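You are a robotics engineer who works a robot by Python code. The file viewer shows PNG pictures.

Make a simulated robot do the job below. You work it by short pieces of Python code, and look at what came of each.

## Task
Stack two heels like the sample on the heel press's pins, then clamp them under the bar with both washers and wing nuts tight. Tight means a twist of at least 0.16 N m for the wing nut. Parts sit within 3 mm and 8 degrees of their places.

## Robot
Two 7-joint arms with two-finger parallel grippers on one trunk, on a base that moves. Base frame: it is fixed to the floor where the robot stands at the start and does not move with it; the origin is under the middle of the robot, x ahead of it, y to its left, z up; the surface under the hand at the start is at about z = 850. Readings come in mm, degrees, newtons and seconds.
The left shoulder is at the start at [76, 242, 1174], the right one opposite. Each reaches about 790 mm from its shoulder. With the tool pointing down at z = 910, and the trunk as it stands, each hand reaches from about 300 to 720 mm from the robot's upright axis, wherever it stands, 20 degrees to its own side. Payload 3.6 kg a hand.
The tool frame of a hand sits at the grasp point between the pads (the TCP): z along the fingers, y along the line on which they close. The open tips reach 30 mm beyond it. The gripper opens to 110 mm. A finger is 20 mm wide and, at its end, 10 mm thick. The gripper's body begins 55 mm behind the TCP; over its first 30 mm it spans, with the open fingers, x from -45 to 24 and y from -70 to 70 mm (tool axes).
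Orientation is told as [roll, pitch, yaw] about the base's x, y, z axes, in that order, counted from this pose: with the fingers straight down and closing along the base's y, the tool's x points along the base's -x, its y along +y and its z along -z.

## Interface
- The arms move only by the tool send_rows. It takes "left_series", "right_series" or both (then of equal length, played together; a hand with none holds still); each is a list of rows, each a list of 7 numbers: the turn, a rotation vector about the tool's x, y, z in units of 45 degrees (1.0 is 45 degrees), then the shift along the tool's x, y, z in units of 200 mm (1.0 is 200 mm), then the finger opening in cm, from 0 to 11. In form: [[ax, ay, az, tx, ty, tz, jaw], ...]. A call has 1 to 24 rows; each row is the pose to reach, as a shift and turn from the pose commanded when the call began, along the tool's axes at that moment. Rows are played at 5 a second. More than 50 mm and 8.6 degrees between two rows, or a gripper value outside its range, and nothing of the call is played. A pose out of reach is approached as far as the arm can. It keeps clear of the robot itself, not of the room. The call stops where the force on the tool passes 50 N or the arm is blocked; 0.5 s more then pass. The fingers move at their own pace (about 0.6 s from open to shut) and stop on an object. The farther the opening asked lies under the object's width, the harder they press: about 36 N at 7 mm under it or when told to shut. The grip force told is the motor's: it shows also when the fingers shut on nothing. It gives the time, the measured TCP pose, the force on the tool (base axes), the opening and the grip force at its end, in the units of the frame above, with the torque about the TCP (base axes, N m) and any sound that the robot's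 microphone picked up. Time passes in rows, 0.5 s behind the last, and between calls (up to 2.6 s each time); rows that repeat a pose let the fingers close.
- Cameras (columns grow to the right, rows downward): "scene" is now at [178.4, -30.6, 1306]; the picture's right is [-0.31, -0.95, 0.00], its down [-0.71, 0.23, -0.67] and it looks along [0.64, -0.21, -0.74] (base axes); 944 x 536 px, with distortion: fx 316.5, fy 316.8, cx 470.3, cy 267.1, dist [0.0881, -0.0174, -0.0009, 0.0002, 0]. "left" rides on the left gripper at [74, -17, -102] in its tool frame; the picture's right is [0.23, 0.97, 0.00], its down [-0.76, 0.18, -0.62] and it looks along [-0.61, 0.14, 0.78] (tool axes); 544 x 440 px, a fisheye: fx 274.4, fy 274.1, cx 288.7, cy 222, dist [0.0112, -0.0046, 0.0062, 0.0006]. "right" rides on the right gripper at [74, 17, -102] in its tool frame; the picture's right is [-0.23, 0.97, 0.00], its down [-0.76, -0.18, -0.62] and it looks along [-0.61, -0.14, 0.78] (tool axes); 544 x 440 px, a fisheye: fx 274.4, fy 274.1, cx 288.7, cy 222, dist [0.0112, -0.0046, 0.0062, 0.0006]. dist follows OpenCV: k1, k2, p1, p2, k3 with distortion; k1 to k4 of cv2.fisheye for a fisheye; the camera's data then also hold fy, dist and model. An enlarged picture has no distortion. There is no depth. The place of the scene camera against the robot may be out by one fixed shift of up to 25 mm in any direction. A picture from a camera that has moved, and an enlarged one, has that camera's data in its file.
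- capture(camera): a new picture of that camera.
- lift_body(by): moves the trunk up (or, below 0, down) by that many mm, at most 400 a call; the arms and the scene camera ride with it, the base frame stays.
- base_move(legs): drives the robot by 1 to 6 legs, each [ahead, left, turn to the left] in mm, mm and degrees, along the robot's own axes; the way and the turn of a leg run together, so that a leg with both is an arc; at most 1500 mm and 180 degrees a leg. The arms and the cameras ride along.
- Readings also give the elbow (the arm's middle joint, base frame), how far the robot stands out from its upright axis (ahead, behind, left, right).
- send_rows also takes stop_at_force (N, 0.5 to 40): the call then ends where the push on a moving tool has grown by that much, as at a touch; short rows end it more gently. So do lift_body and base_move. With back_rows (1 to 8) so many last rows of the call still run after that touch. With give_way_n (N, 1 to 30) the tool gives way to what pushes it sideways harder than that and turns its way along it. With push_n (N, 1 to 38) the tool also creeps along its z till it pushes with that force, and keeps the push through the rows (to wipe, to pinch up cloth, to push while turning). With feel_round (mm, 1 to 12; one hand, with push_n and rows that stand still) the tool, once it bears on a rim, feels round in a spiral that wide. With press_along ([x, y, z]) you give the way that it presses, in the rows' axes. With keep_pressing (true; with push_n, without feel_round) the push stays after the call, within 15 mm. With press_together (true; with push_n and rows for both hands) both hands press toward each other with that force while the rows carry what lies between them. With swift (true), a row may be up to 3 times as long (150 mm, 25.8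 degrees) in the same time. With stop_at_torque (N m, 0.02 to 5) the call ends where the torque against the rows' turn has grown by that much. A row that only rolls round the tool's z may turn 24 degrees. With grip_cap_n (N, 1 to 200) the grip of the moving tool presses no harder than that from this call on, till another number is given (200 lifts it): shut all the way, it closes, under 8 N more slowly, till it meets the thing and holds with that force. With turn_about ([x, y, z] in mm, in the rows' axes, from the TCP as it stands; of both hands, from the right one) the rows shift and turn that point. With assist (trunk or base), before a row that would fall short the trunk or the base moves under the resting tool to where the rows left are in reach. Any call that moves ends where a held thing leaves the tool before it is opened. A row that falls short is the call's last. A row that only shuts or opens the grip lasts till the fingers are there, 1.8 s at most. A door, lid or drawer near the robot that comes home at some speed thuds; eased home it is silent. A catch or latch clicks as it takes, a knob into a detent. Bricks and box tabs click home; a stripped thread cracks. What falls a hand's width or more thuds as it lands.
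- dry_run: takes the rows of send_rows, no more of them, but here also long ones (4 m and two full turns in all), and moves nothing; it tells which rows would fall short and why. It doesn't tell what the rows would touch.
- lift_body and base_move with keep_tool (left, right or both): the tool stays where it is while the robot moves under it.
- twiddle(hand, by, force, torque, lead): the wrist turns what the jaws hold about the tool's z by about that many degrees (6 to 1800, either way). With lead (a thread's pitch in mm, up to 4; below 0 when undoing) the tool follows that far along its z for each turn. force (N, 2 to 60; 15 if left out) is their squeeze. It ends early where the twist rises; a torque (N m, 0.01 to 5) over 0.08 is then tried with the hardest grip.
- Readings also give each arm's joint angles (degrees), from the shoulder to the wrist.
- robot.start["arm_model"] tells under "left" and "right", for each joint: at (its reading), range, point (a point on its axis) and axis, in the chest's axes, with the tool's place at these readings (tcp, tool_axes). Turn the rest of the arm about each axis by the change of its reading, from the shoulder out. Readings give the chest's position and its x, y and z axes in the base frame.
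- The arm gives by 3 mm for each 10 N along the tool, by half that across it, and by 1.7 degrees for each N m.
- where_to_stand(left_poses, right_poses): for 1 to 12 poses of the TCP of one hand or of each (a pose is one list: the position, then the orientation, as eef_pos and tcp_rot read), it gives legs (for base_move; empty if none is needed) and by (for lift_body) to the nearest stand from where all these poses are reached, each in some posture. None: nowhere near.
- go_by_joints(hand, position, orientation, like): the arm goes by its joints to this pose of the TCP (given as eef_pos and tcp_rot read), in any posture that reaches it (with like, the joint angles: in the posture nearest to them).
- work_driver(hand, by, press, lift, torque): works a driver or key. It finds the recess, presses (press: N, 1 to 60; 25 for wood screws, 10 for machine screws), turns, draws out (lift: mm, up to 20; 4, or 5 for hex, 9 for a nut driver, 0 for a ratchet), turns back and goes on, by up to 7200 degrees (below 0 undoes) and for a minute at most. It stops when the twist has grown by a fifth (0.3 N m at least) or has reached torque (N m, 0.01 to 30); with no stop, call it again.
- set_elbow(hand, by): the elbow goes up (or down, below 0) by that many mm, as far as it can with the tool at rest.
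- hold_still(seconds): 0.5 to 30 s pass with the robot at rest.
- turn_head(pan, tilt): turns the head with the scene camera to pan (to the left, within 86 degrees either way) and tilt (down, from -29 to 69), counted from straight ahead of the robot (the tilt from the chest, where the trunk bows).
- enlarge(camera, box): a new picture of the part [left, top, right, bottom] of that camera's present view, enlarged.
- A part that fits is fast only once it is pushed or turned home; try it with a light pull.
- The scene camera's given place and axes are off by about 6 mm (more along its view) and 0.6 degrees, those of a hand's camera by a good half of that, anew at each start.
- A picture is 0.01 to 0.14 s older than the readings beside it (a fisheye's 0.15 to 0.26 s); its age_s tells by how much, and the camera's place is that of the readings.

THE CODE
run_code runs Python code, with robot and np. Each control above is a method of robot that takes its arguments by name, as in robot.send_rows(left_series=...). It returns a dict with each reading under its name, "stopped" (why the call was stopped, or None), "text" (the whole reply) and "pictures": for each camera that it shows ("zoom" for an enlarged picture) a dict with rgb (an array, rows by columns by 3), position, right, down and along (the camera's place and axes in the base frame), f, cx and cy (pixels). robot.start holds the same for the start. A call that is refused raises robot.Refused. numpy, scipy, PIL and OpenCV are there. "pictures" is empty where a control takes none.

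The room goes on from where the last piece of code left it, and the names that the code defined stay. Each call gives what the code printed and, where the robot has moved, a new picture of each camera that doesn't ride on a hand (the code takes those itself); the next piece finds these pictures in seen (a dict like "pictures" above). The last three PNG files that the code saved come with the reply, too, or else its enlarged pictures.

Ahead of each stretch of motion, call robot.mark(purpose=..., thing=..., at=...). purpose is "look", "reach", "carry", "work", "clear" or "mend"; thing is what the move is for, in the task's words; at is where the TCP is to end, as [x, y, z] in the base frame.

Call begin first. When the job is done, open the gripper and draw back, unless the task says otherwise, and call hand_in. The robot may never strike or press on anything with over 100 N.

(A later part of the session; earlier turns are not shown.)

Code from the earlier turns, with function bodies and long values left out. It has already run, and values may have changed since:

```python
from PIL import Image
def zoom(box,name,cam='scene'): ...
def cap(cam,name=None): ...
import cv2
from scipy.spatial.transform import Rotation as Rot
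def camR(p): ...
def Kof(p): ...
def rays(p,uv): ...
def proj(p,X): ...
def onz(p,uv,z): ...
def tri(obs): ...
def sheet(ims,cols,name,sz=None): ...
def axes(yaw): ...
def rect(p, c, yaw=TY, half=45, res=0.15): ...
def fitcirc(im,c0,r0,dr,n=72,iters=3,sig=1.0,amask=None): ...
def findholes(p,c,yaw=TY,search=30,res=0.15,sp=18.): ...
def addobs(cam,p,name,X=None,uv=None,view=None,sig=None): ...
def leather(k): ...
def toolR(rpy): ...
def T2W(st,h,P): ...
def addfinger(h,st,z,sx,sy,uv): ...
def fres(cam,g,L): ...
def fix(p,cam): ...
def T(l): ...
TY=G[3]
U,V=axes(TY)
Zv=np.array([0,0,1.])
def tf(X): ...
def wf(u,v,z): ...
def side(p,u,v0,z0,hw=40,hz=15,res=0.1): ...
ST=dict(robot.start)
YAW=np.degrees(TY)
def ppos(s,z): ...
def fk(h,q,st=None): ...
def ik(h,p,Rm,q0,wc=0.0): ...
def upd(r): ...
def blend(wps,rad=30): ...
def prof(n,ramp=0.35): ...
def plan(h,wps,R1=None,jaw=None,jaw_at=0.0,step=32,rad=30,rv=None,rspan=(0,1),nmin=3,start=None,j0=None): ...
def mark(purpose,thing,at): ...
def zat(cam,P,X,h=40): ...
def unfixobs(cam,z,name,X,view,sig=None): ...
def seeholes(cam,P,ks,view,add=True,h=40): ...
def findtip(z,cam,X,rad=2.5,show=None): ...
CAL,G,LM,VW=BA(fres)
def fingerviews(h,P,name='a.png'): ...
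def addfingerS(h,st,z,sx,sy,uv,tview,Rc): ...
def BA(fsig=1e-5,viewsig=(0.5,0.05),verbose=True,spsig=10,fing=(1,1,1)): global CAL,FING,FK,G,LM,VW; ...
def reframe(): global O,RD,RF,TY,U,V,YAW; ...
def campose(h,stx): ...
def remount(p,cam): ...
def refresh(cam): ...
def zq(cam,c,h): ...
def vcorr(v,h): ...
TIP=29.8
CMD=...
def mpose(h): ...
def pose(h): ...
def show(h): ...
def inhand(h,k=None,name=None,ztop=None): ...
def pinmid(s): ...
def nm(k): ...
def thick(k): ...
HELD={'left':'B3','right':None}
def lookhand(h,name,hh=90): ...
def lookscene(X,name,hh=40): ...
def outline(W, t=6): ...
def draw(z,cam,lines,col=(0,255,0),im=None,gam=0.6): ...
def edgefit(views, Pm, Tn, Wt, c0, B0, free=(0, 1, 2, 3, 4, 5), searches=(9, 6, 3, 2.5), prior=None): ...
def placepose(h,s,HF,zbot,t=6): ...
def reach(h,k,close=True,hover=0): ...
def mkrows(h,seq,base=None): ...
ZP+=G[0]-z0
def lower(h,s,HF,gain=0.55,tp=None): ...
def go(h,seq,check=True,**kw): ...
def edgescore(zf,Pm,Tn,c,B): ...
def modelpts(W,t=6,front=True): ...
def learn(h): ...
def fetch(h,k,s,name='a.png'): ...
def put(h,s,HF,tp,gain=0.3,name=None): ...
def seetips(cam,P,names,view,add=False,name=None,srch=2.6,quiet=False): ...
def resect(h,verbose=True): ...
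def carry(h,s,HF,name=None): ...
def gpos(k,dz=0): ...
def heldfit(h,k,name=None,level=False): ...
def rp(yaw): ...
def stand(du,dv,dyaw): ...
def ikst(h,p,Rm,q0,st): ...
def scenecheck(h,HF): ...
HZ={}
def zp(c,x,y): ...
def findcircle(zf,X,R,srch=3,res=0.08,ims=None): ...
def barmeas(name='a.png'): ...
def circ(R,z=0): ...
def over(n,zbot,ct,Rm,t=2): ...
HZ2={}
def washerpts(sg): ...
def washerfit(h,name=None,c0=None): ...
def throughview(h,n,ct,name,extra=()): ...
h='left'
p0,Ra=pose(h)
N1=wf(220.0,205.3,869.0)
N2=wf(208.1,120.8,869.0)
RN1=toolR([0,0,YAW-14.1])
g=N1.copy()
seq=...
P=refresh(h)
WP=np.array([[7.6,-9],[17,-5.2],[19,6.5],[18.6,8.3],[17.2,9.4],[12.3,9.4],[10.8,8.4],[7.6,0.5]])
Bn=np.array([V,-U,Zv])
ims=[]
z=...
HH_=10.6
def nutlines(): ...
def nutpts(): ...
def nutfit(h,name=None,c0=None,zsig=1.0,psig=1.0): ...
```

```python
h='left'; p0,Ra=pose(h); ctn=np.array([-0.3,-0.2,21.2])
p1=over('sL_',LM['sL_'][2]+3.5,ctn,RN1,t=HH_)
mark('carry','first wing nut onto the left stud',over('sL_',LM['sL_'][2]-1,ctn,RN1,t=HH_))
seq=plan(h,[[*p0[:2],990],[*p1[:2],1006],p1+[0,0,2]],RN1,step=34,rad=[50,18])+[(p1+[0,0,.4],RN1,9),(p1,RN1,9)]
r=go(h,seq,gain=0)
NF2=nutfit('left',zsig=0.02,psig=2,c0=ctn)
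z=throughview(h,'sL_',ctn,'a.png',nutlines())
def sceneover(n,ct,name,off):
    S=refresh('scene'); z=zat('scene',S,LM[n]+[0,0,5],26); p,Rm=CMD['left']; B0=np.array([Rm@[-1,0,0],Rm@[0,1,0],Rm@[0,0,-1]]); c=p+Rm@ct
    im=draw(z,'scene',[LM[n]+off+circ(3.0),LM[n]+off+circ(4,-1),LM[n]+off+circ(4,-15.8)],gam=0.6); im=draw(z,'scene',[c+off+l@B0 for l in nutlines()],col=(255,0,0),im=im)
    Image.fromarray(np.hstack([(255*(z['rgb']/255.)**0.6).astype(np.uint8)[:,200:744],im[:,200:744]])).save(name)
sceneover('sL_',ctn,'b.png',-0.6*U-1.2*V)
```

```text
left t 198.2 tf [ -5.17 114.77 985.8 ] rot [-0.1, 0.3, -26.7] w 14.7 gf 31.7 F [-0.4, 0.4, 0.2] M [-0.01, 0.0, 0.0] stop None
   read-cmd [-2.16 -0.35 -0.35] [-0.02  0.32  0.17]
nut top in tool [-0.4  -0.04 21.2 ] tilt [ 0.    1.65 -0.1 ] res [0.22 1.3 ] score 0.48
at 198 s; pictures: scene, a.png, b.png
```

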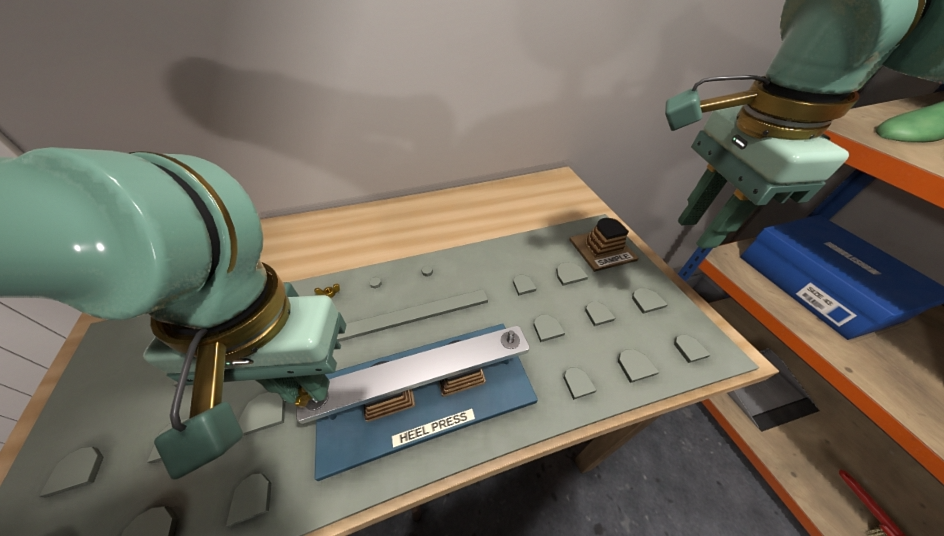

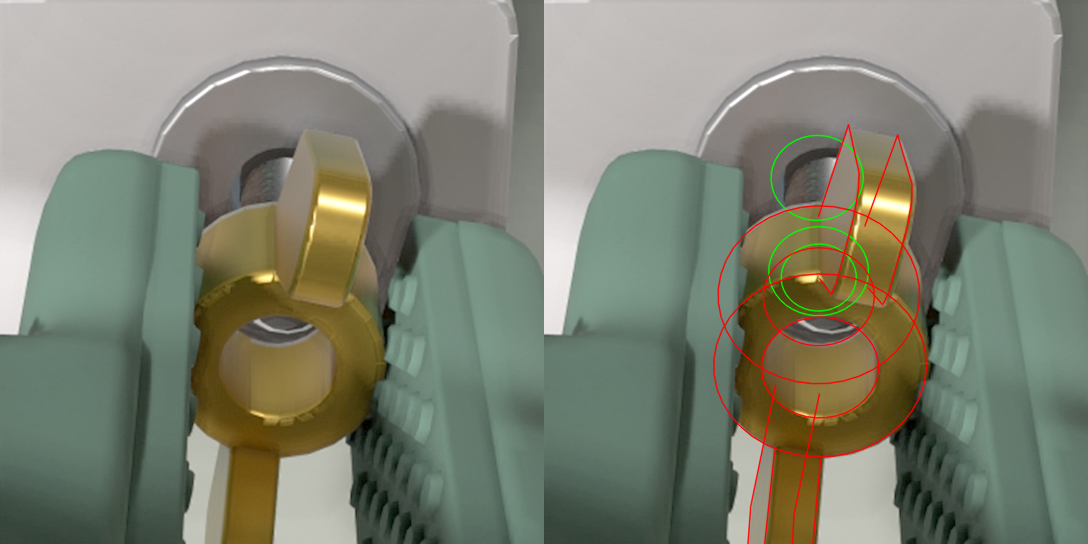

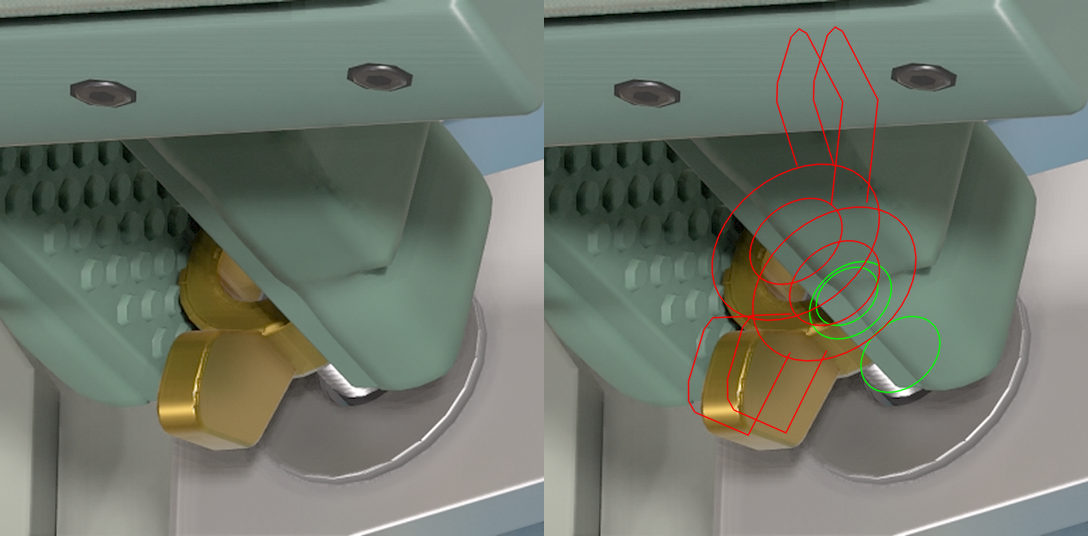

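```python
BT=np.array([U,V,Zv])
def ringpts(R,sel,n=90):
    b=np.linspace(0,2*np.pi,n,endpoint=False); b=b[sel(b)]
    return np.c_[R*np.cos(b),R*np.sin(b),0*b],np.c_[-np.sin(b),np.cos(b),0*b],np.ones(len(b))
S=refresh('scene'); o=seetips('scene',S,['sR_'],'x',srch=3)
offS=(-0.59*U-1.22*V)+(o['sR_']-LM['sR_'])-(-0.7*U-1.63*V); print('scene offset at sL',offS@BT.T)
zs_=zat('scene',S,LM['sL_']+[0,0,0],28); zsf=fix(zs_,'scene')
Wz=ZP+62; cw=np.array([*LM['sL_'][:2],Wz])
ims=[]
im,back=rect(zsf,cw+offS,TY,half=18,res=0.07); ims.append(im)
P=refresh('left'); read=list(ST['left_eef_pos']); ST['left_eef_pos']=list(CMD['left'][0]); ST['left_tcp_rot']=[0,0,YAW-14.1]; P=remount(P,'left'); zh_=zat('left',P,cw,34); zhf=fix(zh_,'left')
im,back=rect(zhf,cw,TY,half=18,res=0.07); ims.append(im)
ims=[(255*(i/255.)**0.6).astype(np.uint8) for i in ims]
for i in ims:
    for R in(4,4.5,12): cv2.circle(i,(257,257),int(R/0.07),(0,255,0),1)
sheet(ims,2,'a.png')
# wing of the nut in the scene view
Pm=[];Tn=[]
def addseg(a,b,n=4):
    a=np.array(a,float);b=np.array(b,float)
    for f in (np.arange(n)+.5)/n: Pm.append(a+(b-a)*f); Tn.append((b-a)/np.linalg.norm(b-a))
addseg([-17.2,1.8,9.4],[-12.3,1.8,9.4]); addseg([-18.9,1.8,6],[-17.2,1.8,-4]); addseg([-17.1,1.8,-5],[-17.1,-1.8,-5],3); addseg([-16.5,-1.8,-5.4],[-9,-1.8,-8.4]); addseg([-11.3,1.6,8.9],[-11.3,-1.6,8.9],3)
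p,Rm=CMD['left']; B0=np.array([Rm@[-1,0,0],Rm@[0,1,0],Rm@[0,0,-1]]); c=p+Rm@ctn
ow=edgefit([zsf],np.array(Pm),np.array(Tn),np.ones(len(Pm)),c+offS-1.5*U-0.9*V,B0,free=(0,1),searches=(8,5,3))
print('nut apparent offset in scene',(ow[0]-c-offS)@BT.T,ow[3],'rel',np.r_[(c-zsf['position'])[:2]/(zsf['position'][2]-c[2]),0]@BT.T)
print('hand rel',np.r_[(cw-zhf['position'])[:2]/(zhf['position'][2]-cw[2]),0]@BT.T)
Image.fromarray(draw(zs_,'scene',[ow[0]+l@B0 for l in nutlines()])).save('b.png')
refresh('left');
```

```text
sR_ [-0.7 -1.7] 3.02 0.044 True
scene offset at sL [-0.59 -1.29  0.  ]
nut apparent offset in scene [-1.83 -1.    0.  ] [0.58 2.28] rel [0.54 0.37 0.  ]
hand rel [ 0.49 -0.    0.  ]
at 198 s; pictures: a.png, b.png
```

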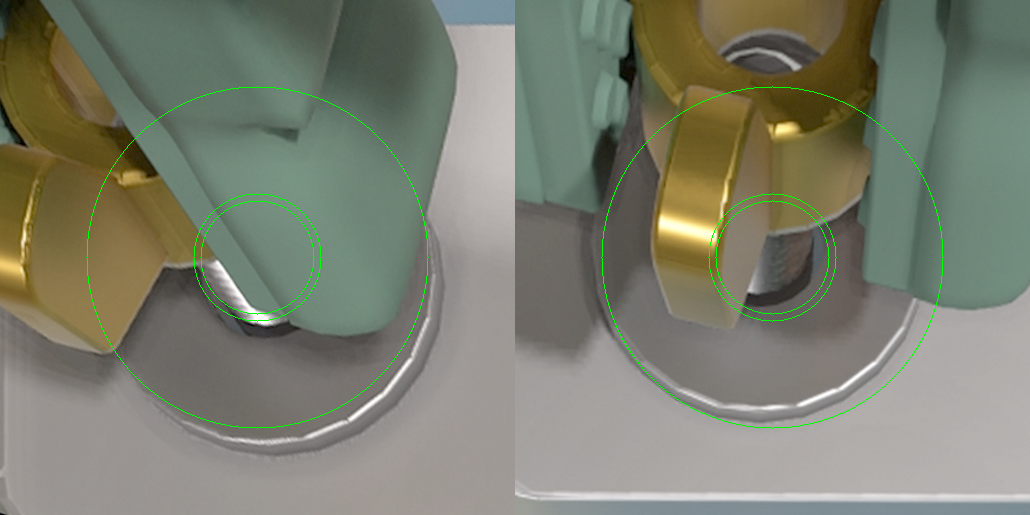

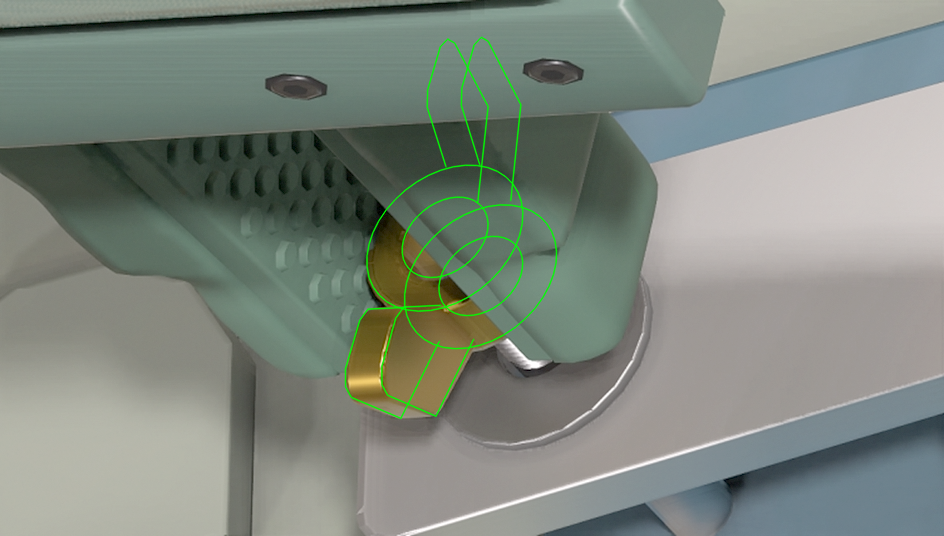

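```python
h='left'; CMD[h]=(CMD[h][0]-1.5*U-0.65*V-[0,0,0.4],CMD[h][1])
pa=over('sL_',LM['sL_'][2]+1.2,ctn,RN1,t=HH_)
r=go(h,[(pa+[0,0,.3],RN1,9),(pa,RN1,9),(pa,RN1,9)],stop_at_force=5,gain=0)
def ringview(n,name,yaw,offS):
    cw=np.array([*LM[n][:2],Wz]); ims=[]
    S=refresh('scene'); zsf=fix(zat('scene',S,LM[n],28),'scene'); ims.append(rect(zsf,cw+offS,TY,half=18,res=0.07)[0])
    P=refresh('left'); ST['left_eef_pos']=list(CMD['left'][0]); ST['left_tcp_rot']=[0,0,yaw]; P=remount(P,'left'); zhf=fix(zat('left',P,cw,34),'left'); ims.append(rect(zhf,cw,TY,half=18,res=0.07)[0]); refresh('left')
    ims=[(255*(i/255.)**0.6).astype(np.uint8) for i in ims]
    for i in ims:
        for R in(4,4.5,12): cv2.circle(i,(257,257),int(R/0.07),(0,255,0),1)
    sheet(ims,2,name)
ringview('sL_','a.png',YAW-14.1,offS)
sceneover('sL_',ctn,'b.png',offS)
```

```text
left t 199.0 tf [ -3.19 115.52 984.4 ] rot [-0.1, 0.3, -26.7] w 14.7 gf 31.4 F [0.2, 0.7, -0.2] M [-0.01, 0.03, 0.02] stop None
   read-cmd [-0.18  0.41  0.55] [-0.02  0.32  0.17]
at 199 s; pictures: scene, a.png, b.png
```

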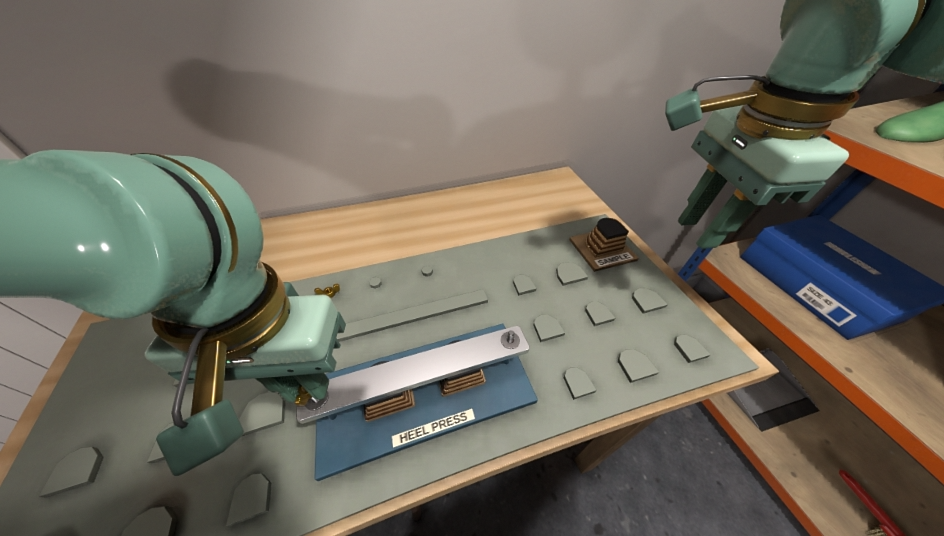

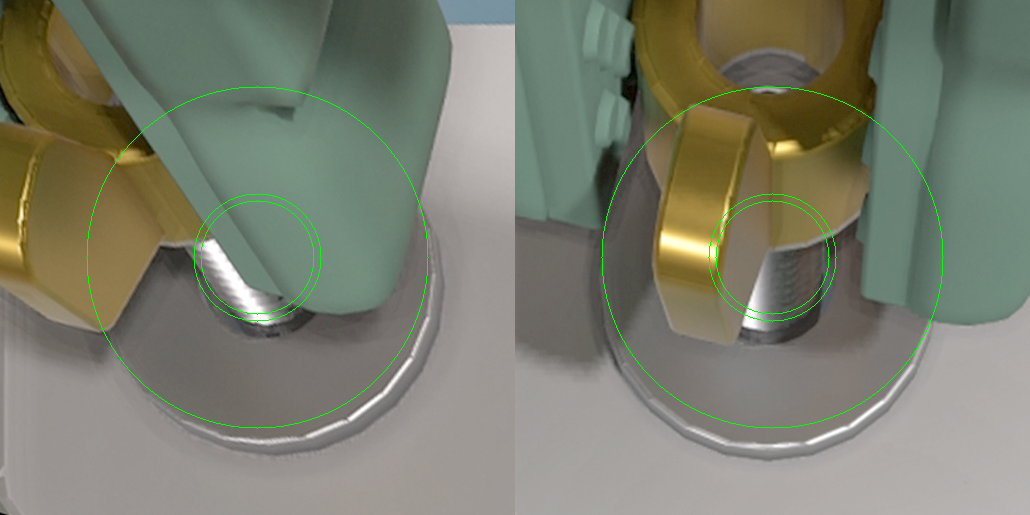

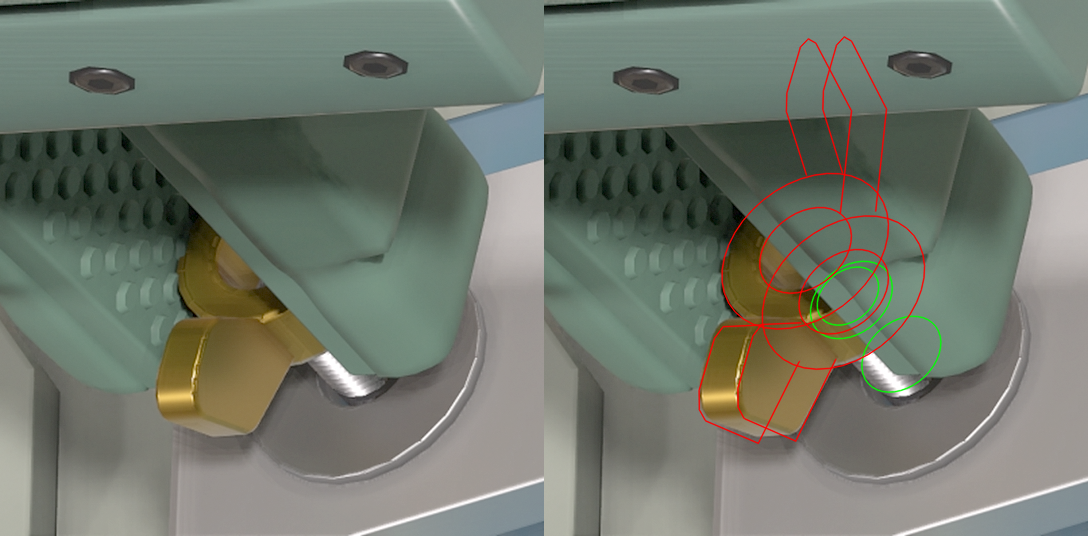

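```python
h='left'; CMD[h]=(CMD[h][0]+0.45*U-0.1*V,CMD[h][1])
pa=over('sL_',LM['sL_'][2]+0.5,ctn,RN1,t=HH_); CB=CMD[h]
seq=[(pa-[0,0,d],RN1,9) for d in np.arange(0,5.1,1.0)]
mark('work','first wing nut onto its thread',seq[-1][0])
r=go(h,seq,stop_at_force=4,gain=0); print(tf(pa)); print(r['text'][:600])
ringview('sL_','a.png',YAW-14.1,offS); lookhand('left','b.png',45)
```

```text
left t 200.5 tf [ -3.55 114.42 980.  ] rot [-0.1, 0.2, -26.7] w 14.7 gf 31.5 F [1.8, -1.2, 0.5] M [-0.04, -0.08, -0.02] stop None
   read-cmd [-0.54 -0.7   1.85] [-0.05  0.22  0.17]
[ -3.01 115.12 983.15]
time_s: 200.5
left_eef_pos: [485.8, -12.4, 980.0]
left_tcp_rot: [-0.1, 0.2, -26.7]
left_wrist_force: [1.8, -1.2, 0.5]
left_moment: [-0.04, -0.08, -0.02]
left_width: 14.7
left_grip_force: 31.5
left_joint angles: [111.0, 28.4, -104.1, 123.4, 122.1, -92.2, 106.8]
left_elbow: [533.8, 269.8, 1232.7]
right_eef_pos: [409.3, -486.9, 1049.6]
right_tcp_rot: [0.1, 0.0, -115.6]
right_wrist_force: [-0.3, -0.2, -0.4]
right_moment: [-0.01, 0.01, -0.01]
right_width: 31.8
right_grip_force: 0.0
right_joint angles: [109.3, 80.2, -89.5, 116.3, -126.1, 122.5, -83.1]
right_elbow: [132.9, -573.8, 1191.8]
left joints
at 201 s; pictures: scene, a.png, b.png
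```

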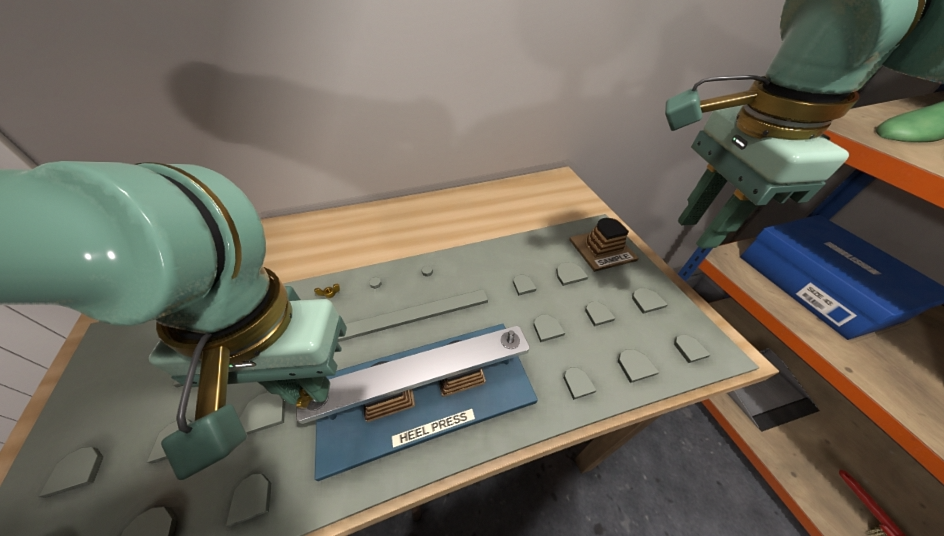

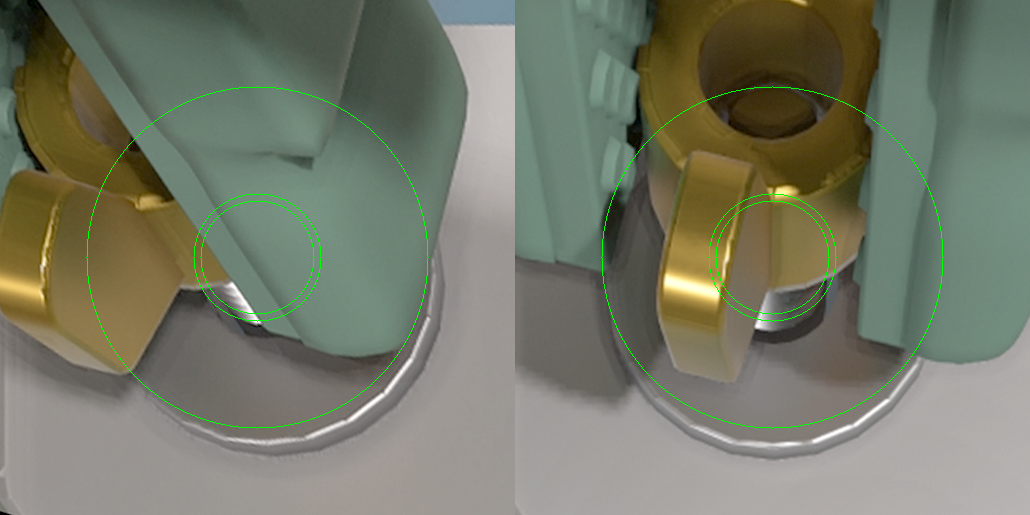

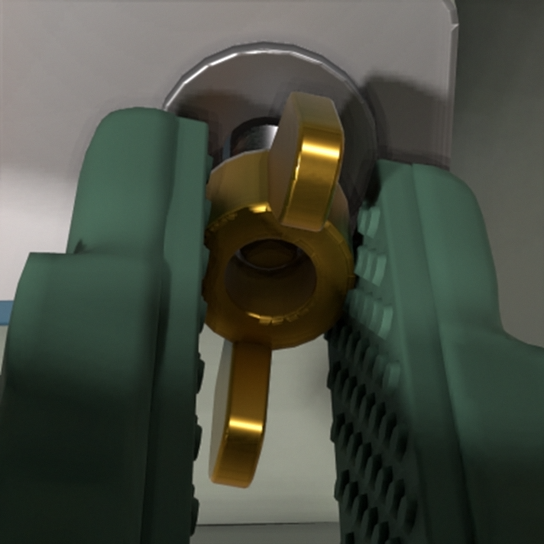

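```python
h='left'; pa=CMD[h][0]+0.3*U-0.1*V; CB=(pa.copy(),RN1)
seq=[(pa-[0,0,d],RN1,9) for d in (0.7,1.4,2.1,2.8)]
r=go(h,seq,stop_at_force=4,gain=0); print(tf(pa))
lookhand('left','b.png',45)
```

```text
left t 201.5 tf [ -3.14 114.41 976.3 ] rot [-0.1, 0.3, -26.7] w 14.7 gf 31.4 F [-0.3, 0.0, 0.1] M [0.0, 0.03, 0.01] stop None
   read-cmd [-0.43 -0.61  0.95] [-0.02  0.32  0.17]
[ -2.71 115.02 978.15]
at 202 s; pictures: scene, b.png
```

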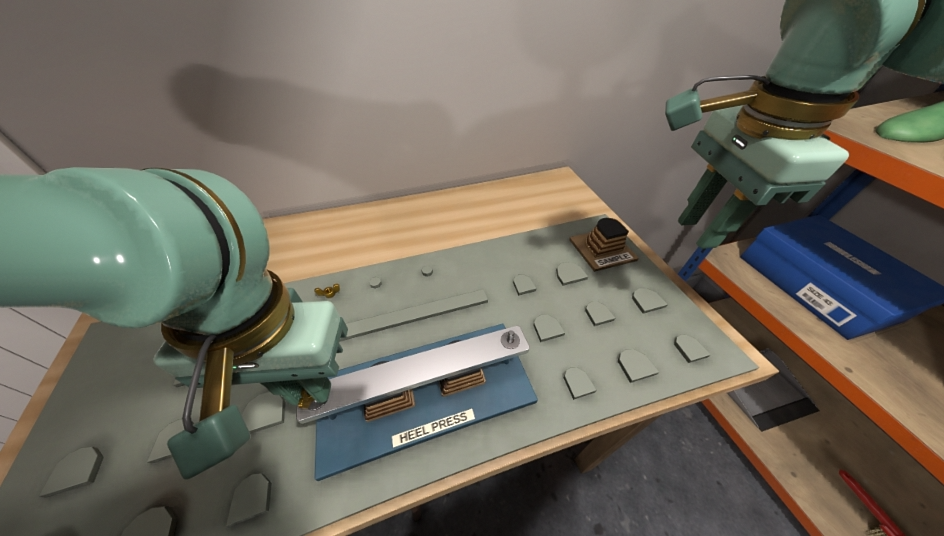

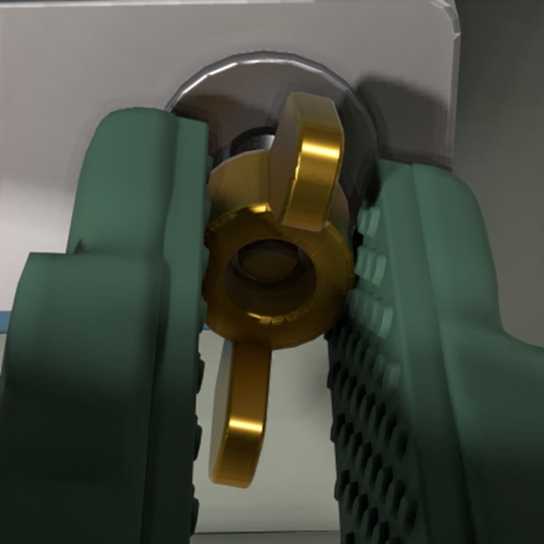

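```python
h='left'; pa=CMD[h][0].copy()
seq=[(pa-[0,0,d],RN1,9) for d in np.arange(1,10.1,1.0)]
r=go(h,seq,stop_at_force=4,gain=0); print(tf(pa)); print([l for l in r['text'].split('\n') if not l.startswith(('left_','right_'))])
lookhand('left','b.png',45); zz=lookscene(LM['sL_']-[0,0,8],'a.png',26)
```

```text
left t 203.1 tf [ -2.17 115.55 972.  ] rot [-0.1, 0.2, -26.7] w 14.7 gf 32.0 F [1.1, -1.4, -1.2] M [-0.03, -0.01, -0.02] stop stopped in row 6 (left hand): the force on the tool changed by as much as was asked; the commanded pose now lies on the row's line, as far along as the tool got
  >> stopped in row 6 (left hand): the force on the tool changed by as much as was asked; the commanded pose now lies on the row's line, as far along as the tool got
[ -2.71 115.02 975.35]
['time_s: 203.1', "left joints allow a turn about the tool's z of: [320.0, -110.0]", 'trunk travel left (down, up): [-293.0, 470.0]', 'robot x, y, heading: [106.4, -7.3, -12.9]', 'stands out: [462.0, 306.0, 429.0, 610.0]', 'chest position: [160.5, -20.9, 1178.9]', 'chest axes: [[0.9632, -0.22, -0.1542], [0.2227, 0.9749, 0.0002], [0.1503, -0.0346, 0.988]]', 'head pan, tilt: [-17.8, 47.8]', "stopped in row 6 (left hand): the force on the tool changed by as much as was asked; the commanded pose now lies on the row's line, as far along as the tool got"]
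at 203 s; pictures: scene, b.png, a.png
```

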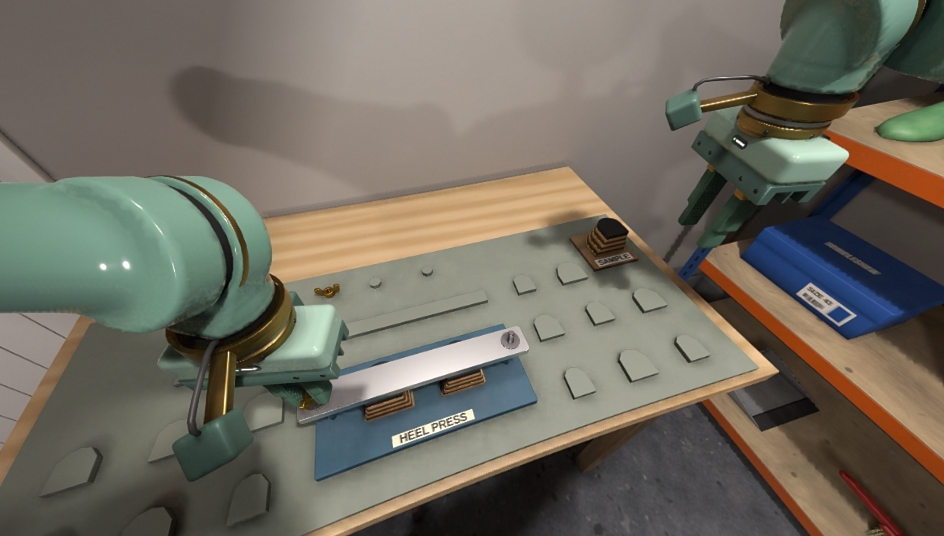

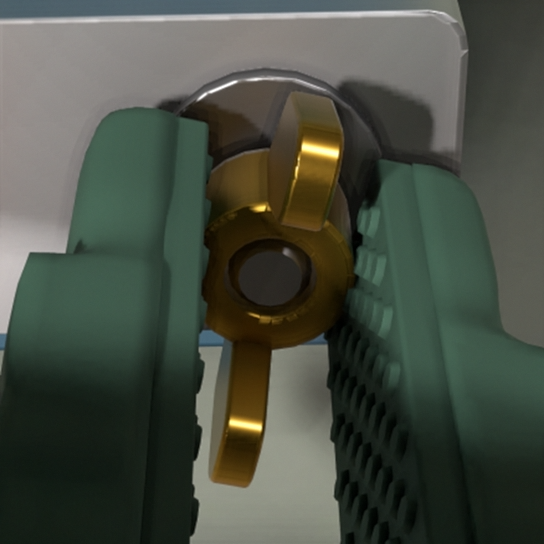

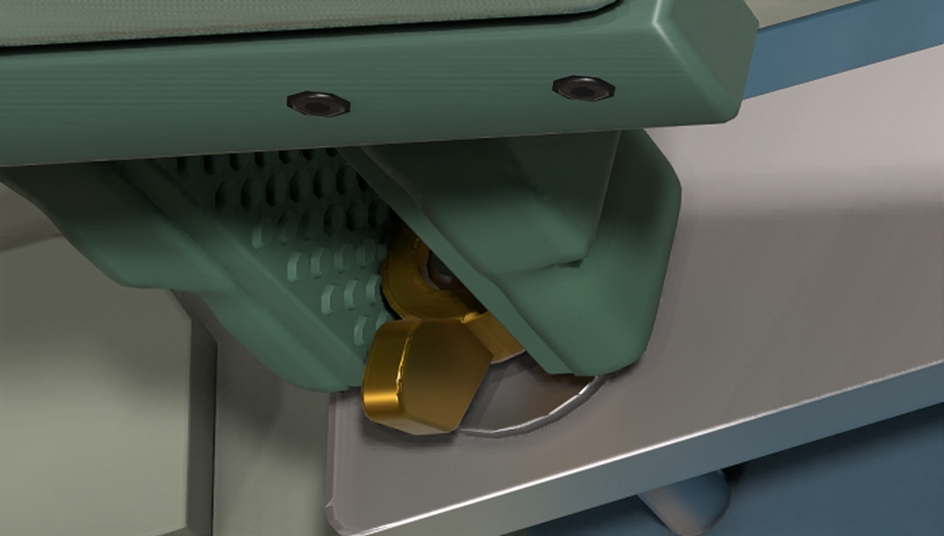

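```python
h='left'; CMD[h]=(wf(-2.55,114.85,971.4)*1.0,RN1); base=(wf(-2.71,115.02,971.4),RN1); CMD[h]=base
AX=wf(-2.55,114.85,0)+RN1@np.array([-0.3,-0.2,0]); AX[2]=0; print(tf(AX))
def rotz(Rm,a): return Rm@Rot.from_euler('z',a,degrees=True).as_matrix()
def stroke(R0_,z0,a0,a1,e,jaw,pitch,n,ramp=0.25):
    seq=[]
    for f in prof(n,ramp):
        a=a0+(a1-a0)*f; Rm=rotz(R0_,a); p=AX-Rm@np.array([e[0],e[1],0]); p[2]=z0-pitch*(a-a0)/360
        seq.append((p,Rm,jaw))
    return seq
seq=stroke(RN1,971.0,0,180,(-0.3,-0.2),9,1.25,10)
mark('work','screw down the first wing nut',seq[-1][0])
try: r=go(h,seq,stop_at_torque=0.12,gain=0)
except robot.Refused as e: print('refused',e)
print(ST['left_joint angles']); lookhand('left','b.png',45); zz=lookscene(LM['sL_']-[0,0,8],'a.png',26)
```

```text
[ -2.31 114.58   0.  ]
left t 205.5 tf [ -1.16 113.83 971.  ] rot [-0.3, -0.1, 152.9] w 14.7 gf 31.4 F [-0.7, 3.4, 0.9] M [0.0, 0.06, 0.06] stop None
   read-cmd [ 0.9  -0.49  0.62] [ 0.32  0.02 -0.23]
[84.5, 28.5, -78.3, 122.8, 126.4, -126.0, -57.5]
at 205 s; pictures: scene, b.png, a.png
```

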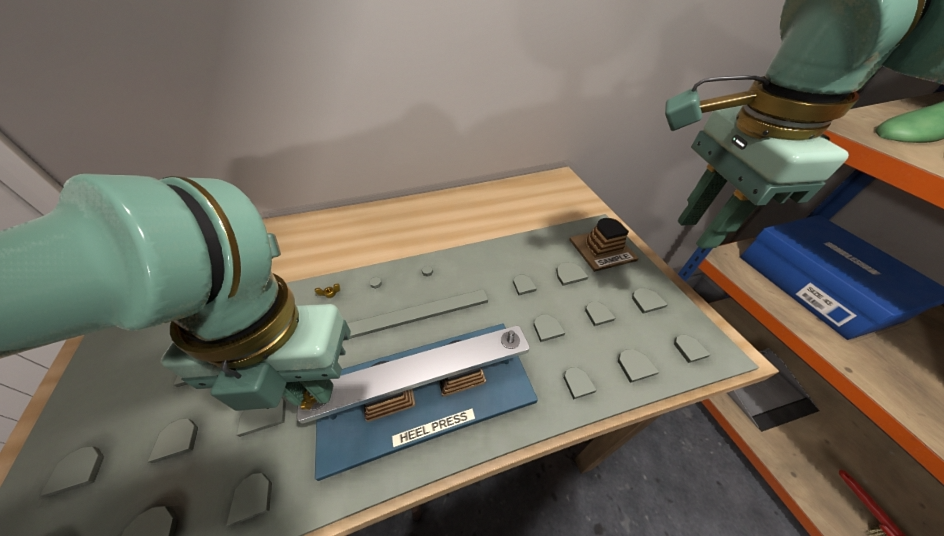

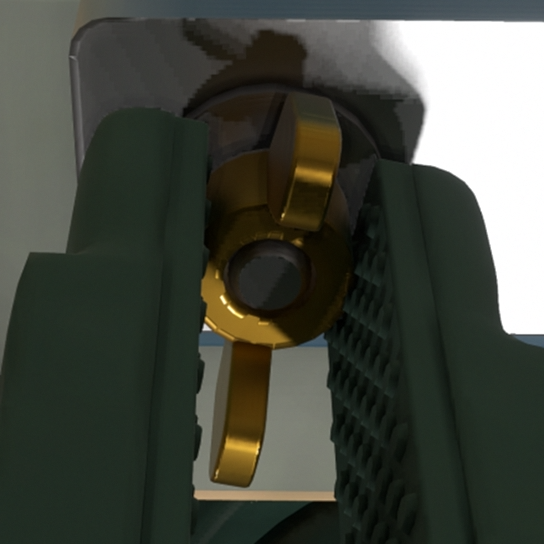

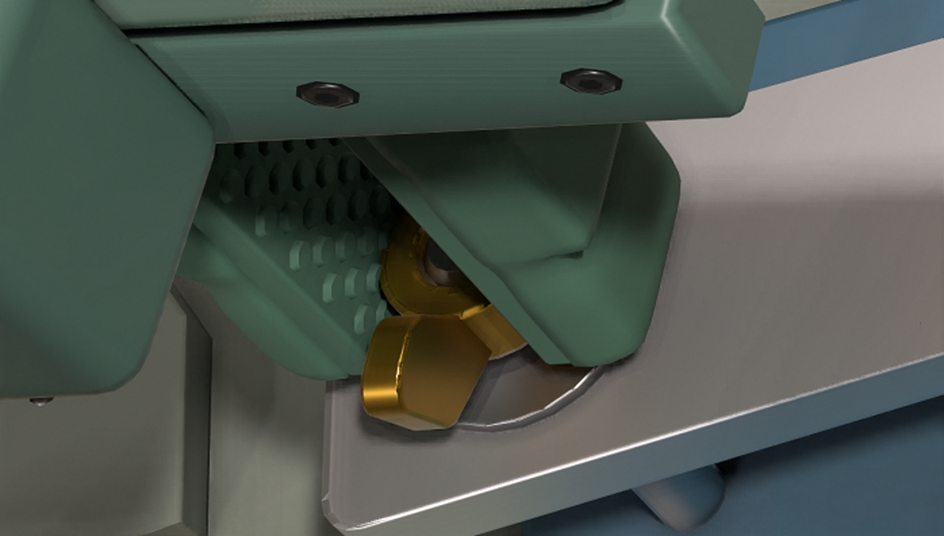

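```python
def toolpic(h,hh=45,c=(0,0,24)):
    P=refresh(h); z=zat(h,P,T2W(ST,h,c)[0],hh); zf=dict(fix(z,h)); p,Rm=mpose(h)
    zf['position']=Rm.T@(zf['position']-p)
    for k in('right','down','along'): zf[k]=Rm.T@zf[k]
    return zf
BTOOL=np.diag([-1.,1,-1])
def drawt(zf,lines,col=(0,255,0),im=None):
    if im is None: im=(255*(zf['rgb']/255.)**0.55).astype(np.uint8)
    for l in lines: cv2.polylines(im,[(proj(zf,l)*16).round().astype(np.int32)],False,col,1,cv2.LINE_AA,4)
    return im
ZT180=toolpic('left')
AX=wf(-2.39,114.82,0); E=(-0.1,0); h='left'; A0=RN1; zc=CMD[h][0][2]
def regrip(R0_,z,a_from,a_to,jaw=9):
    p,Rm=CMD['left']; seq=[(p,Rm,46)]+stroke(R0_,z,a_from,a_to,E,46,0,10)
    seq+=[(seq[-1][0],seq[-1][1],jaw)]
    return go('left',seq,gain=0)
r=regrip(A0,zc+0.3,180,0)
ZT0=toolpic('left')
ims=[]
for zf in(ZT180,ZT0):
    c=np.array([-0.2,-0.1,21.2]); ims.append(drawt(zf,[c+l@BTOOL for l in nutlines()[:3]]+[c+circ(12,-HH_-5)@BTOOL,c+circ(3,0)@BTOOL]))
sheet(ims,2,'a.png'); zz=lookscene(LM['sL_']-[0,0,8],'b.png',26)
```

```text
left t 209.0 tf [ -1.69 113.91 971.2 ] rot [0.4, 0.1, -26.7] w 14.8 gf 31.6 F [-1.5, 1.9, 1.6] M [0.02, -0.03, 0.02] stop None
   read-cmd [ 0.79 -0.93  0.53] [0.41 0.   0.17]
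at 209 s; pictures: scene, a.png, b.png
```

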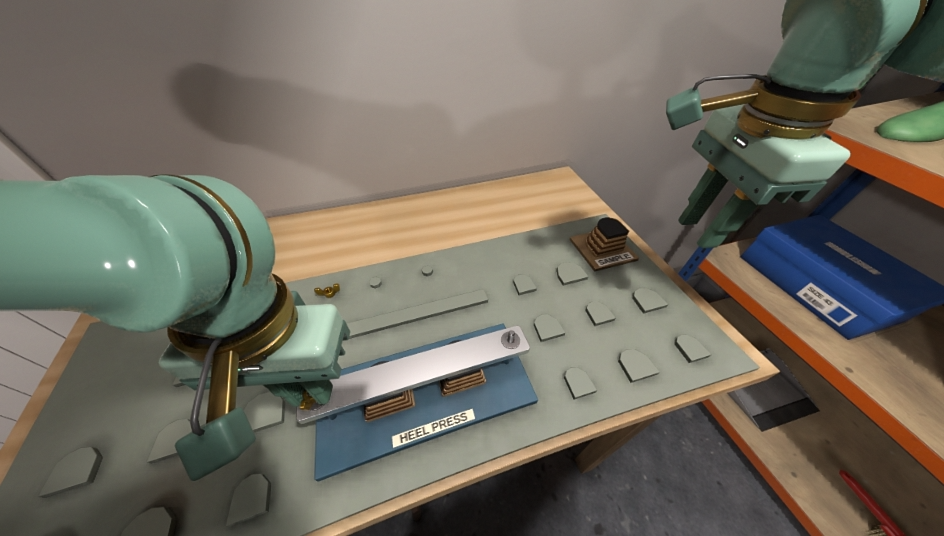

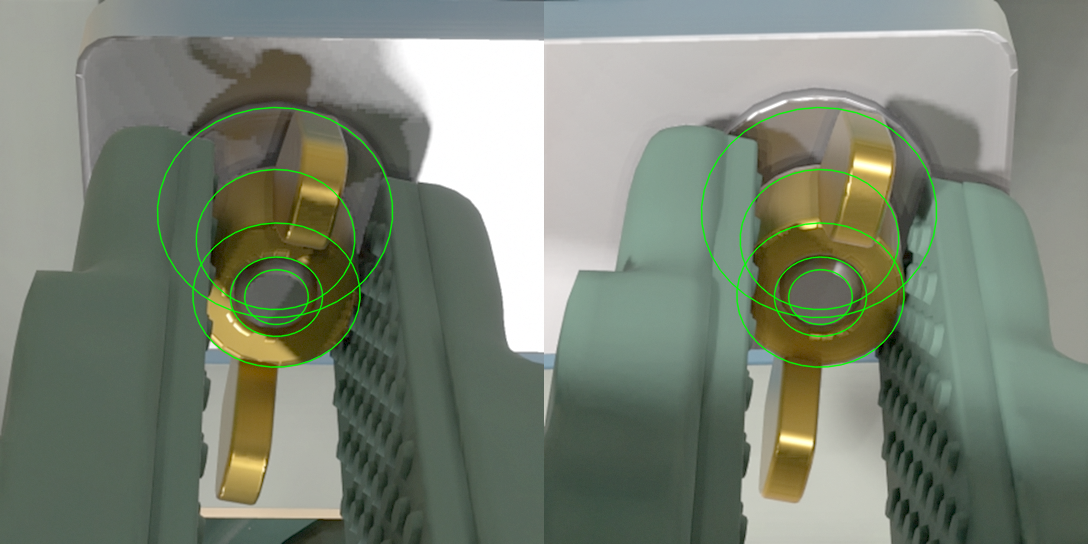

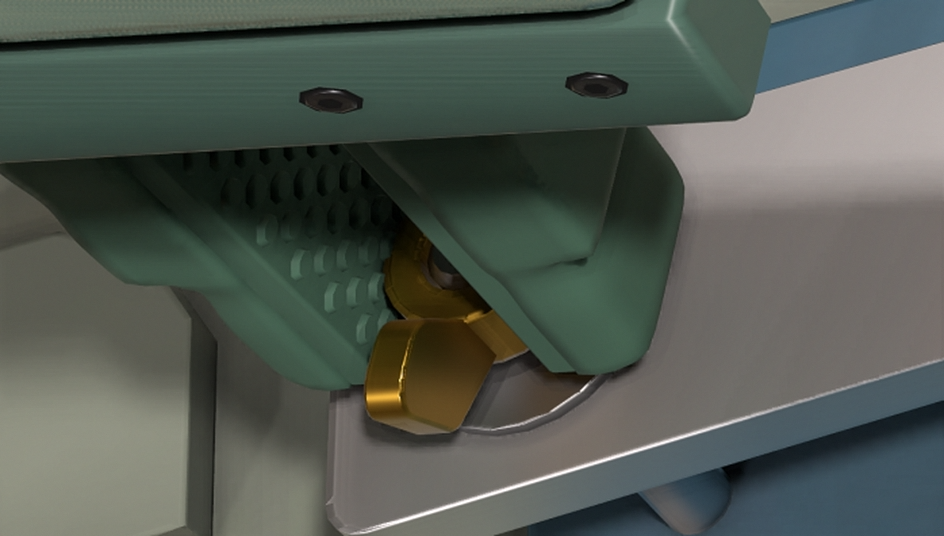

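```python
AX=wf(-2.48,114.9,0)
def fwd(R0_,a0=0,a1=180,pitch=1.25,n=10,tq=0.12,jaw=9):
    z=CMD['left'][0][2]; seq=stroke(R0_,z,a0,a1,E,jaw,pitch,n)
    return go('left',seq,stop_at_torque=tq,gain=0,check=False)
def studoff(zf):
    # height of stud top over hub top from the offset of their circles
    c=np.array([-0.2,-0.1,21.2]); M=nutpts()
    o=edgefit([zf],*M,c,BTOOL,free=(0,1,5),searches=(10,6,3)); c1=o[0]
    best=None; Ms=ringpts(3.0,lambda b:b>-1,40)
    for dz in np.arange(-2,8,0.1):
        s=edgescore(zf,Ms[0],Ms[1],c1-[0,0,dz],BTOOL)
        if best is None or s>best[0]: best=(s,dz)
    print('nut in tool',c1,'wing',round(o[2][5],1),'stud above hub %.1f (score %.2f)'%(best[1],best[0])); return c1,best[1]
studoff(ZT0)
mark('work','screw down the first wing nut',CMD['left'][0]-[0,0,4])
for i in range(4):
    r=fwd(A0); assert not r['stopped']
    ZT180=toolpic('left')
    r=regrip(A0,CMD['left'][0][2],180,0); assert abs(ST['left_width']-14.8)<1
    ZT0=toolpic('left'); c1,dz=studoff(ZT0)
ims=[]
for zf in(ZT180,ZT0):
    c1,dz=studoff(zf); ims.append(drawt(zf,[c1+l@BTOOL for l in nutlines()[:3]]+[c1+circ(12,-HH_-3)@BTOOL,c1+circ(3,dz)@BTOOL]))
sheet(ims,2,'a.png'); zz=lookscene(LM['sL_']-[0,0,8],'b.png',26)
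```

```text
nut in tool [ 0.03 -0.05 21.2 ] wing -0.4 stud above hub 0.6 (score 0.52)
left t 211.4 tf [ -1.28 113.91 970.6 ] rot [-0.3, 0.2, 153.0] w 14.7 gf 31.6 F [-0.3, -0.4, 1.5] M [-0.04, 0.01, 0.01] stop None
   read-cmd [ 1.1  -0.97  0.55] [ 0.24 -0.27 -0.13]
left t 214.9 tf [ -2.49 115.17 971.2 ] rot [0.2, 0.1, -26.9] w 14.8 gf 31.2 F [1.6, -1.2, 0.1] M [0.01, 0.0, 0.03] stop None
   read-cmd [0.09 0.25 1.15] [ 0.22  0.05 -0.03]
nut in tool [ 0.11 -0.06 21.2 ] wing -0.3 stud above hub 1.4 (score 0.50)
left t 217.3 tf [ -2.39 115.19 970.7 ] rot [-0.2, 0.2, 153.0] w 14.7 gf 31.4 F [-2.5, 0.7, 0.0] M [-0.01, 0.01, 0.03] stop None
   read-cmd [-0.01  0.32  1.28] [ 0.14 -0.24 -0.13]
left t 221.0 tf [ -2.2  115.24 970.8 ] rot [0.0, -0.3, -26.7] w 14.7 gf 31.0 F [1.1, -0.4, 0.9] M [0.03, -0.06, 0.0] stop None
   read-cmd [0.38 0.31 1.38] [-0.07 -0.29  0.17]
nut in tool [ 0.64 -0.11 21.2 ] wing -0.3 stud above hub 2.0 (score 0.48)
left t 223.4 tf [ -2.23 114.92 968.9 ] rot [0.0, -0.1, 153.0] w 14.7 gf 31.3 F [-1.6, 0.9, 1.7] M [-0.03, 0.0, 0.04] stop None
   read-cmd [0.15 0.05 0.1 ] [ 0.02  0.1  -0.13]
left t 227.0 tf [ -2.23 114.92 968.7 ] rot [-0.1, 0.2, -27.0] w 14.8 gf 31.1 F [-0.8, 0.9, -0.1] M [0.09, -0.09, 0.01] stop None
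   read-cmd [ 0.35 -0.   -0.1 ] [-0.05  0.22 -0.13]
nut in tool [-0.2  -0.05 21.2 ] wing 0.1 stud above hub 2.6 (score 0.48)
left t 229.3 tf [ -0.97 114.8  968.8 ] rot [-0.2, 0.2, 153.0] w 14.7 gf 31.3 F [2.3, -1.2, 0.8] M [0.0, 0.0, -0.02] stop None
   read-cmd [ 1.41 -0.08  0.62] [ 0.14 -0.24 -0.13]
left t 232.8 tf [ -1.19 114.85 969.3 ] rot [0.1, 0.3, -26.6] w 14.8 gf 31.6 F [-1.8, 1.4, 1.5] M [-0.01, 0.01, 0.03] stop None
   read-cmd [ 1.39 -0.07  1.12] [0.17 0.27 0.27]
nut in tool [-0.22 -0.02 21.2 ] wing 0.4 stud above hub 2.0 (score 0.49)
nut in tool [-0.4  -0.17 21.2 ] wing 1.2 stud above hub 3.0 (score 0.47)
nut in tool [-0.22 -0.02 21.2 ] wing 0.4 stud above hub 2.0 (score 0.49)
at 233 s; pictures: scene, a.png, b.png
```

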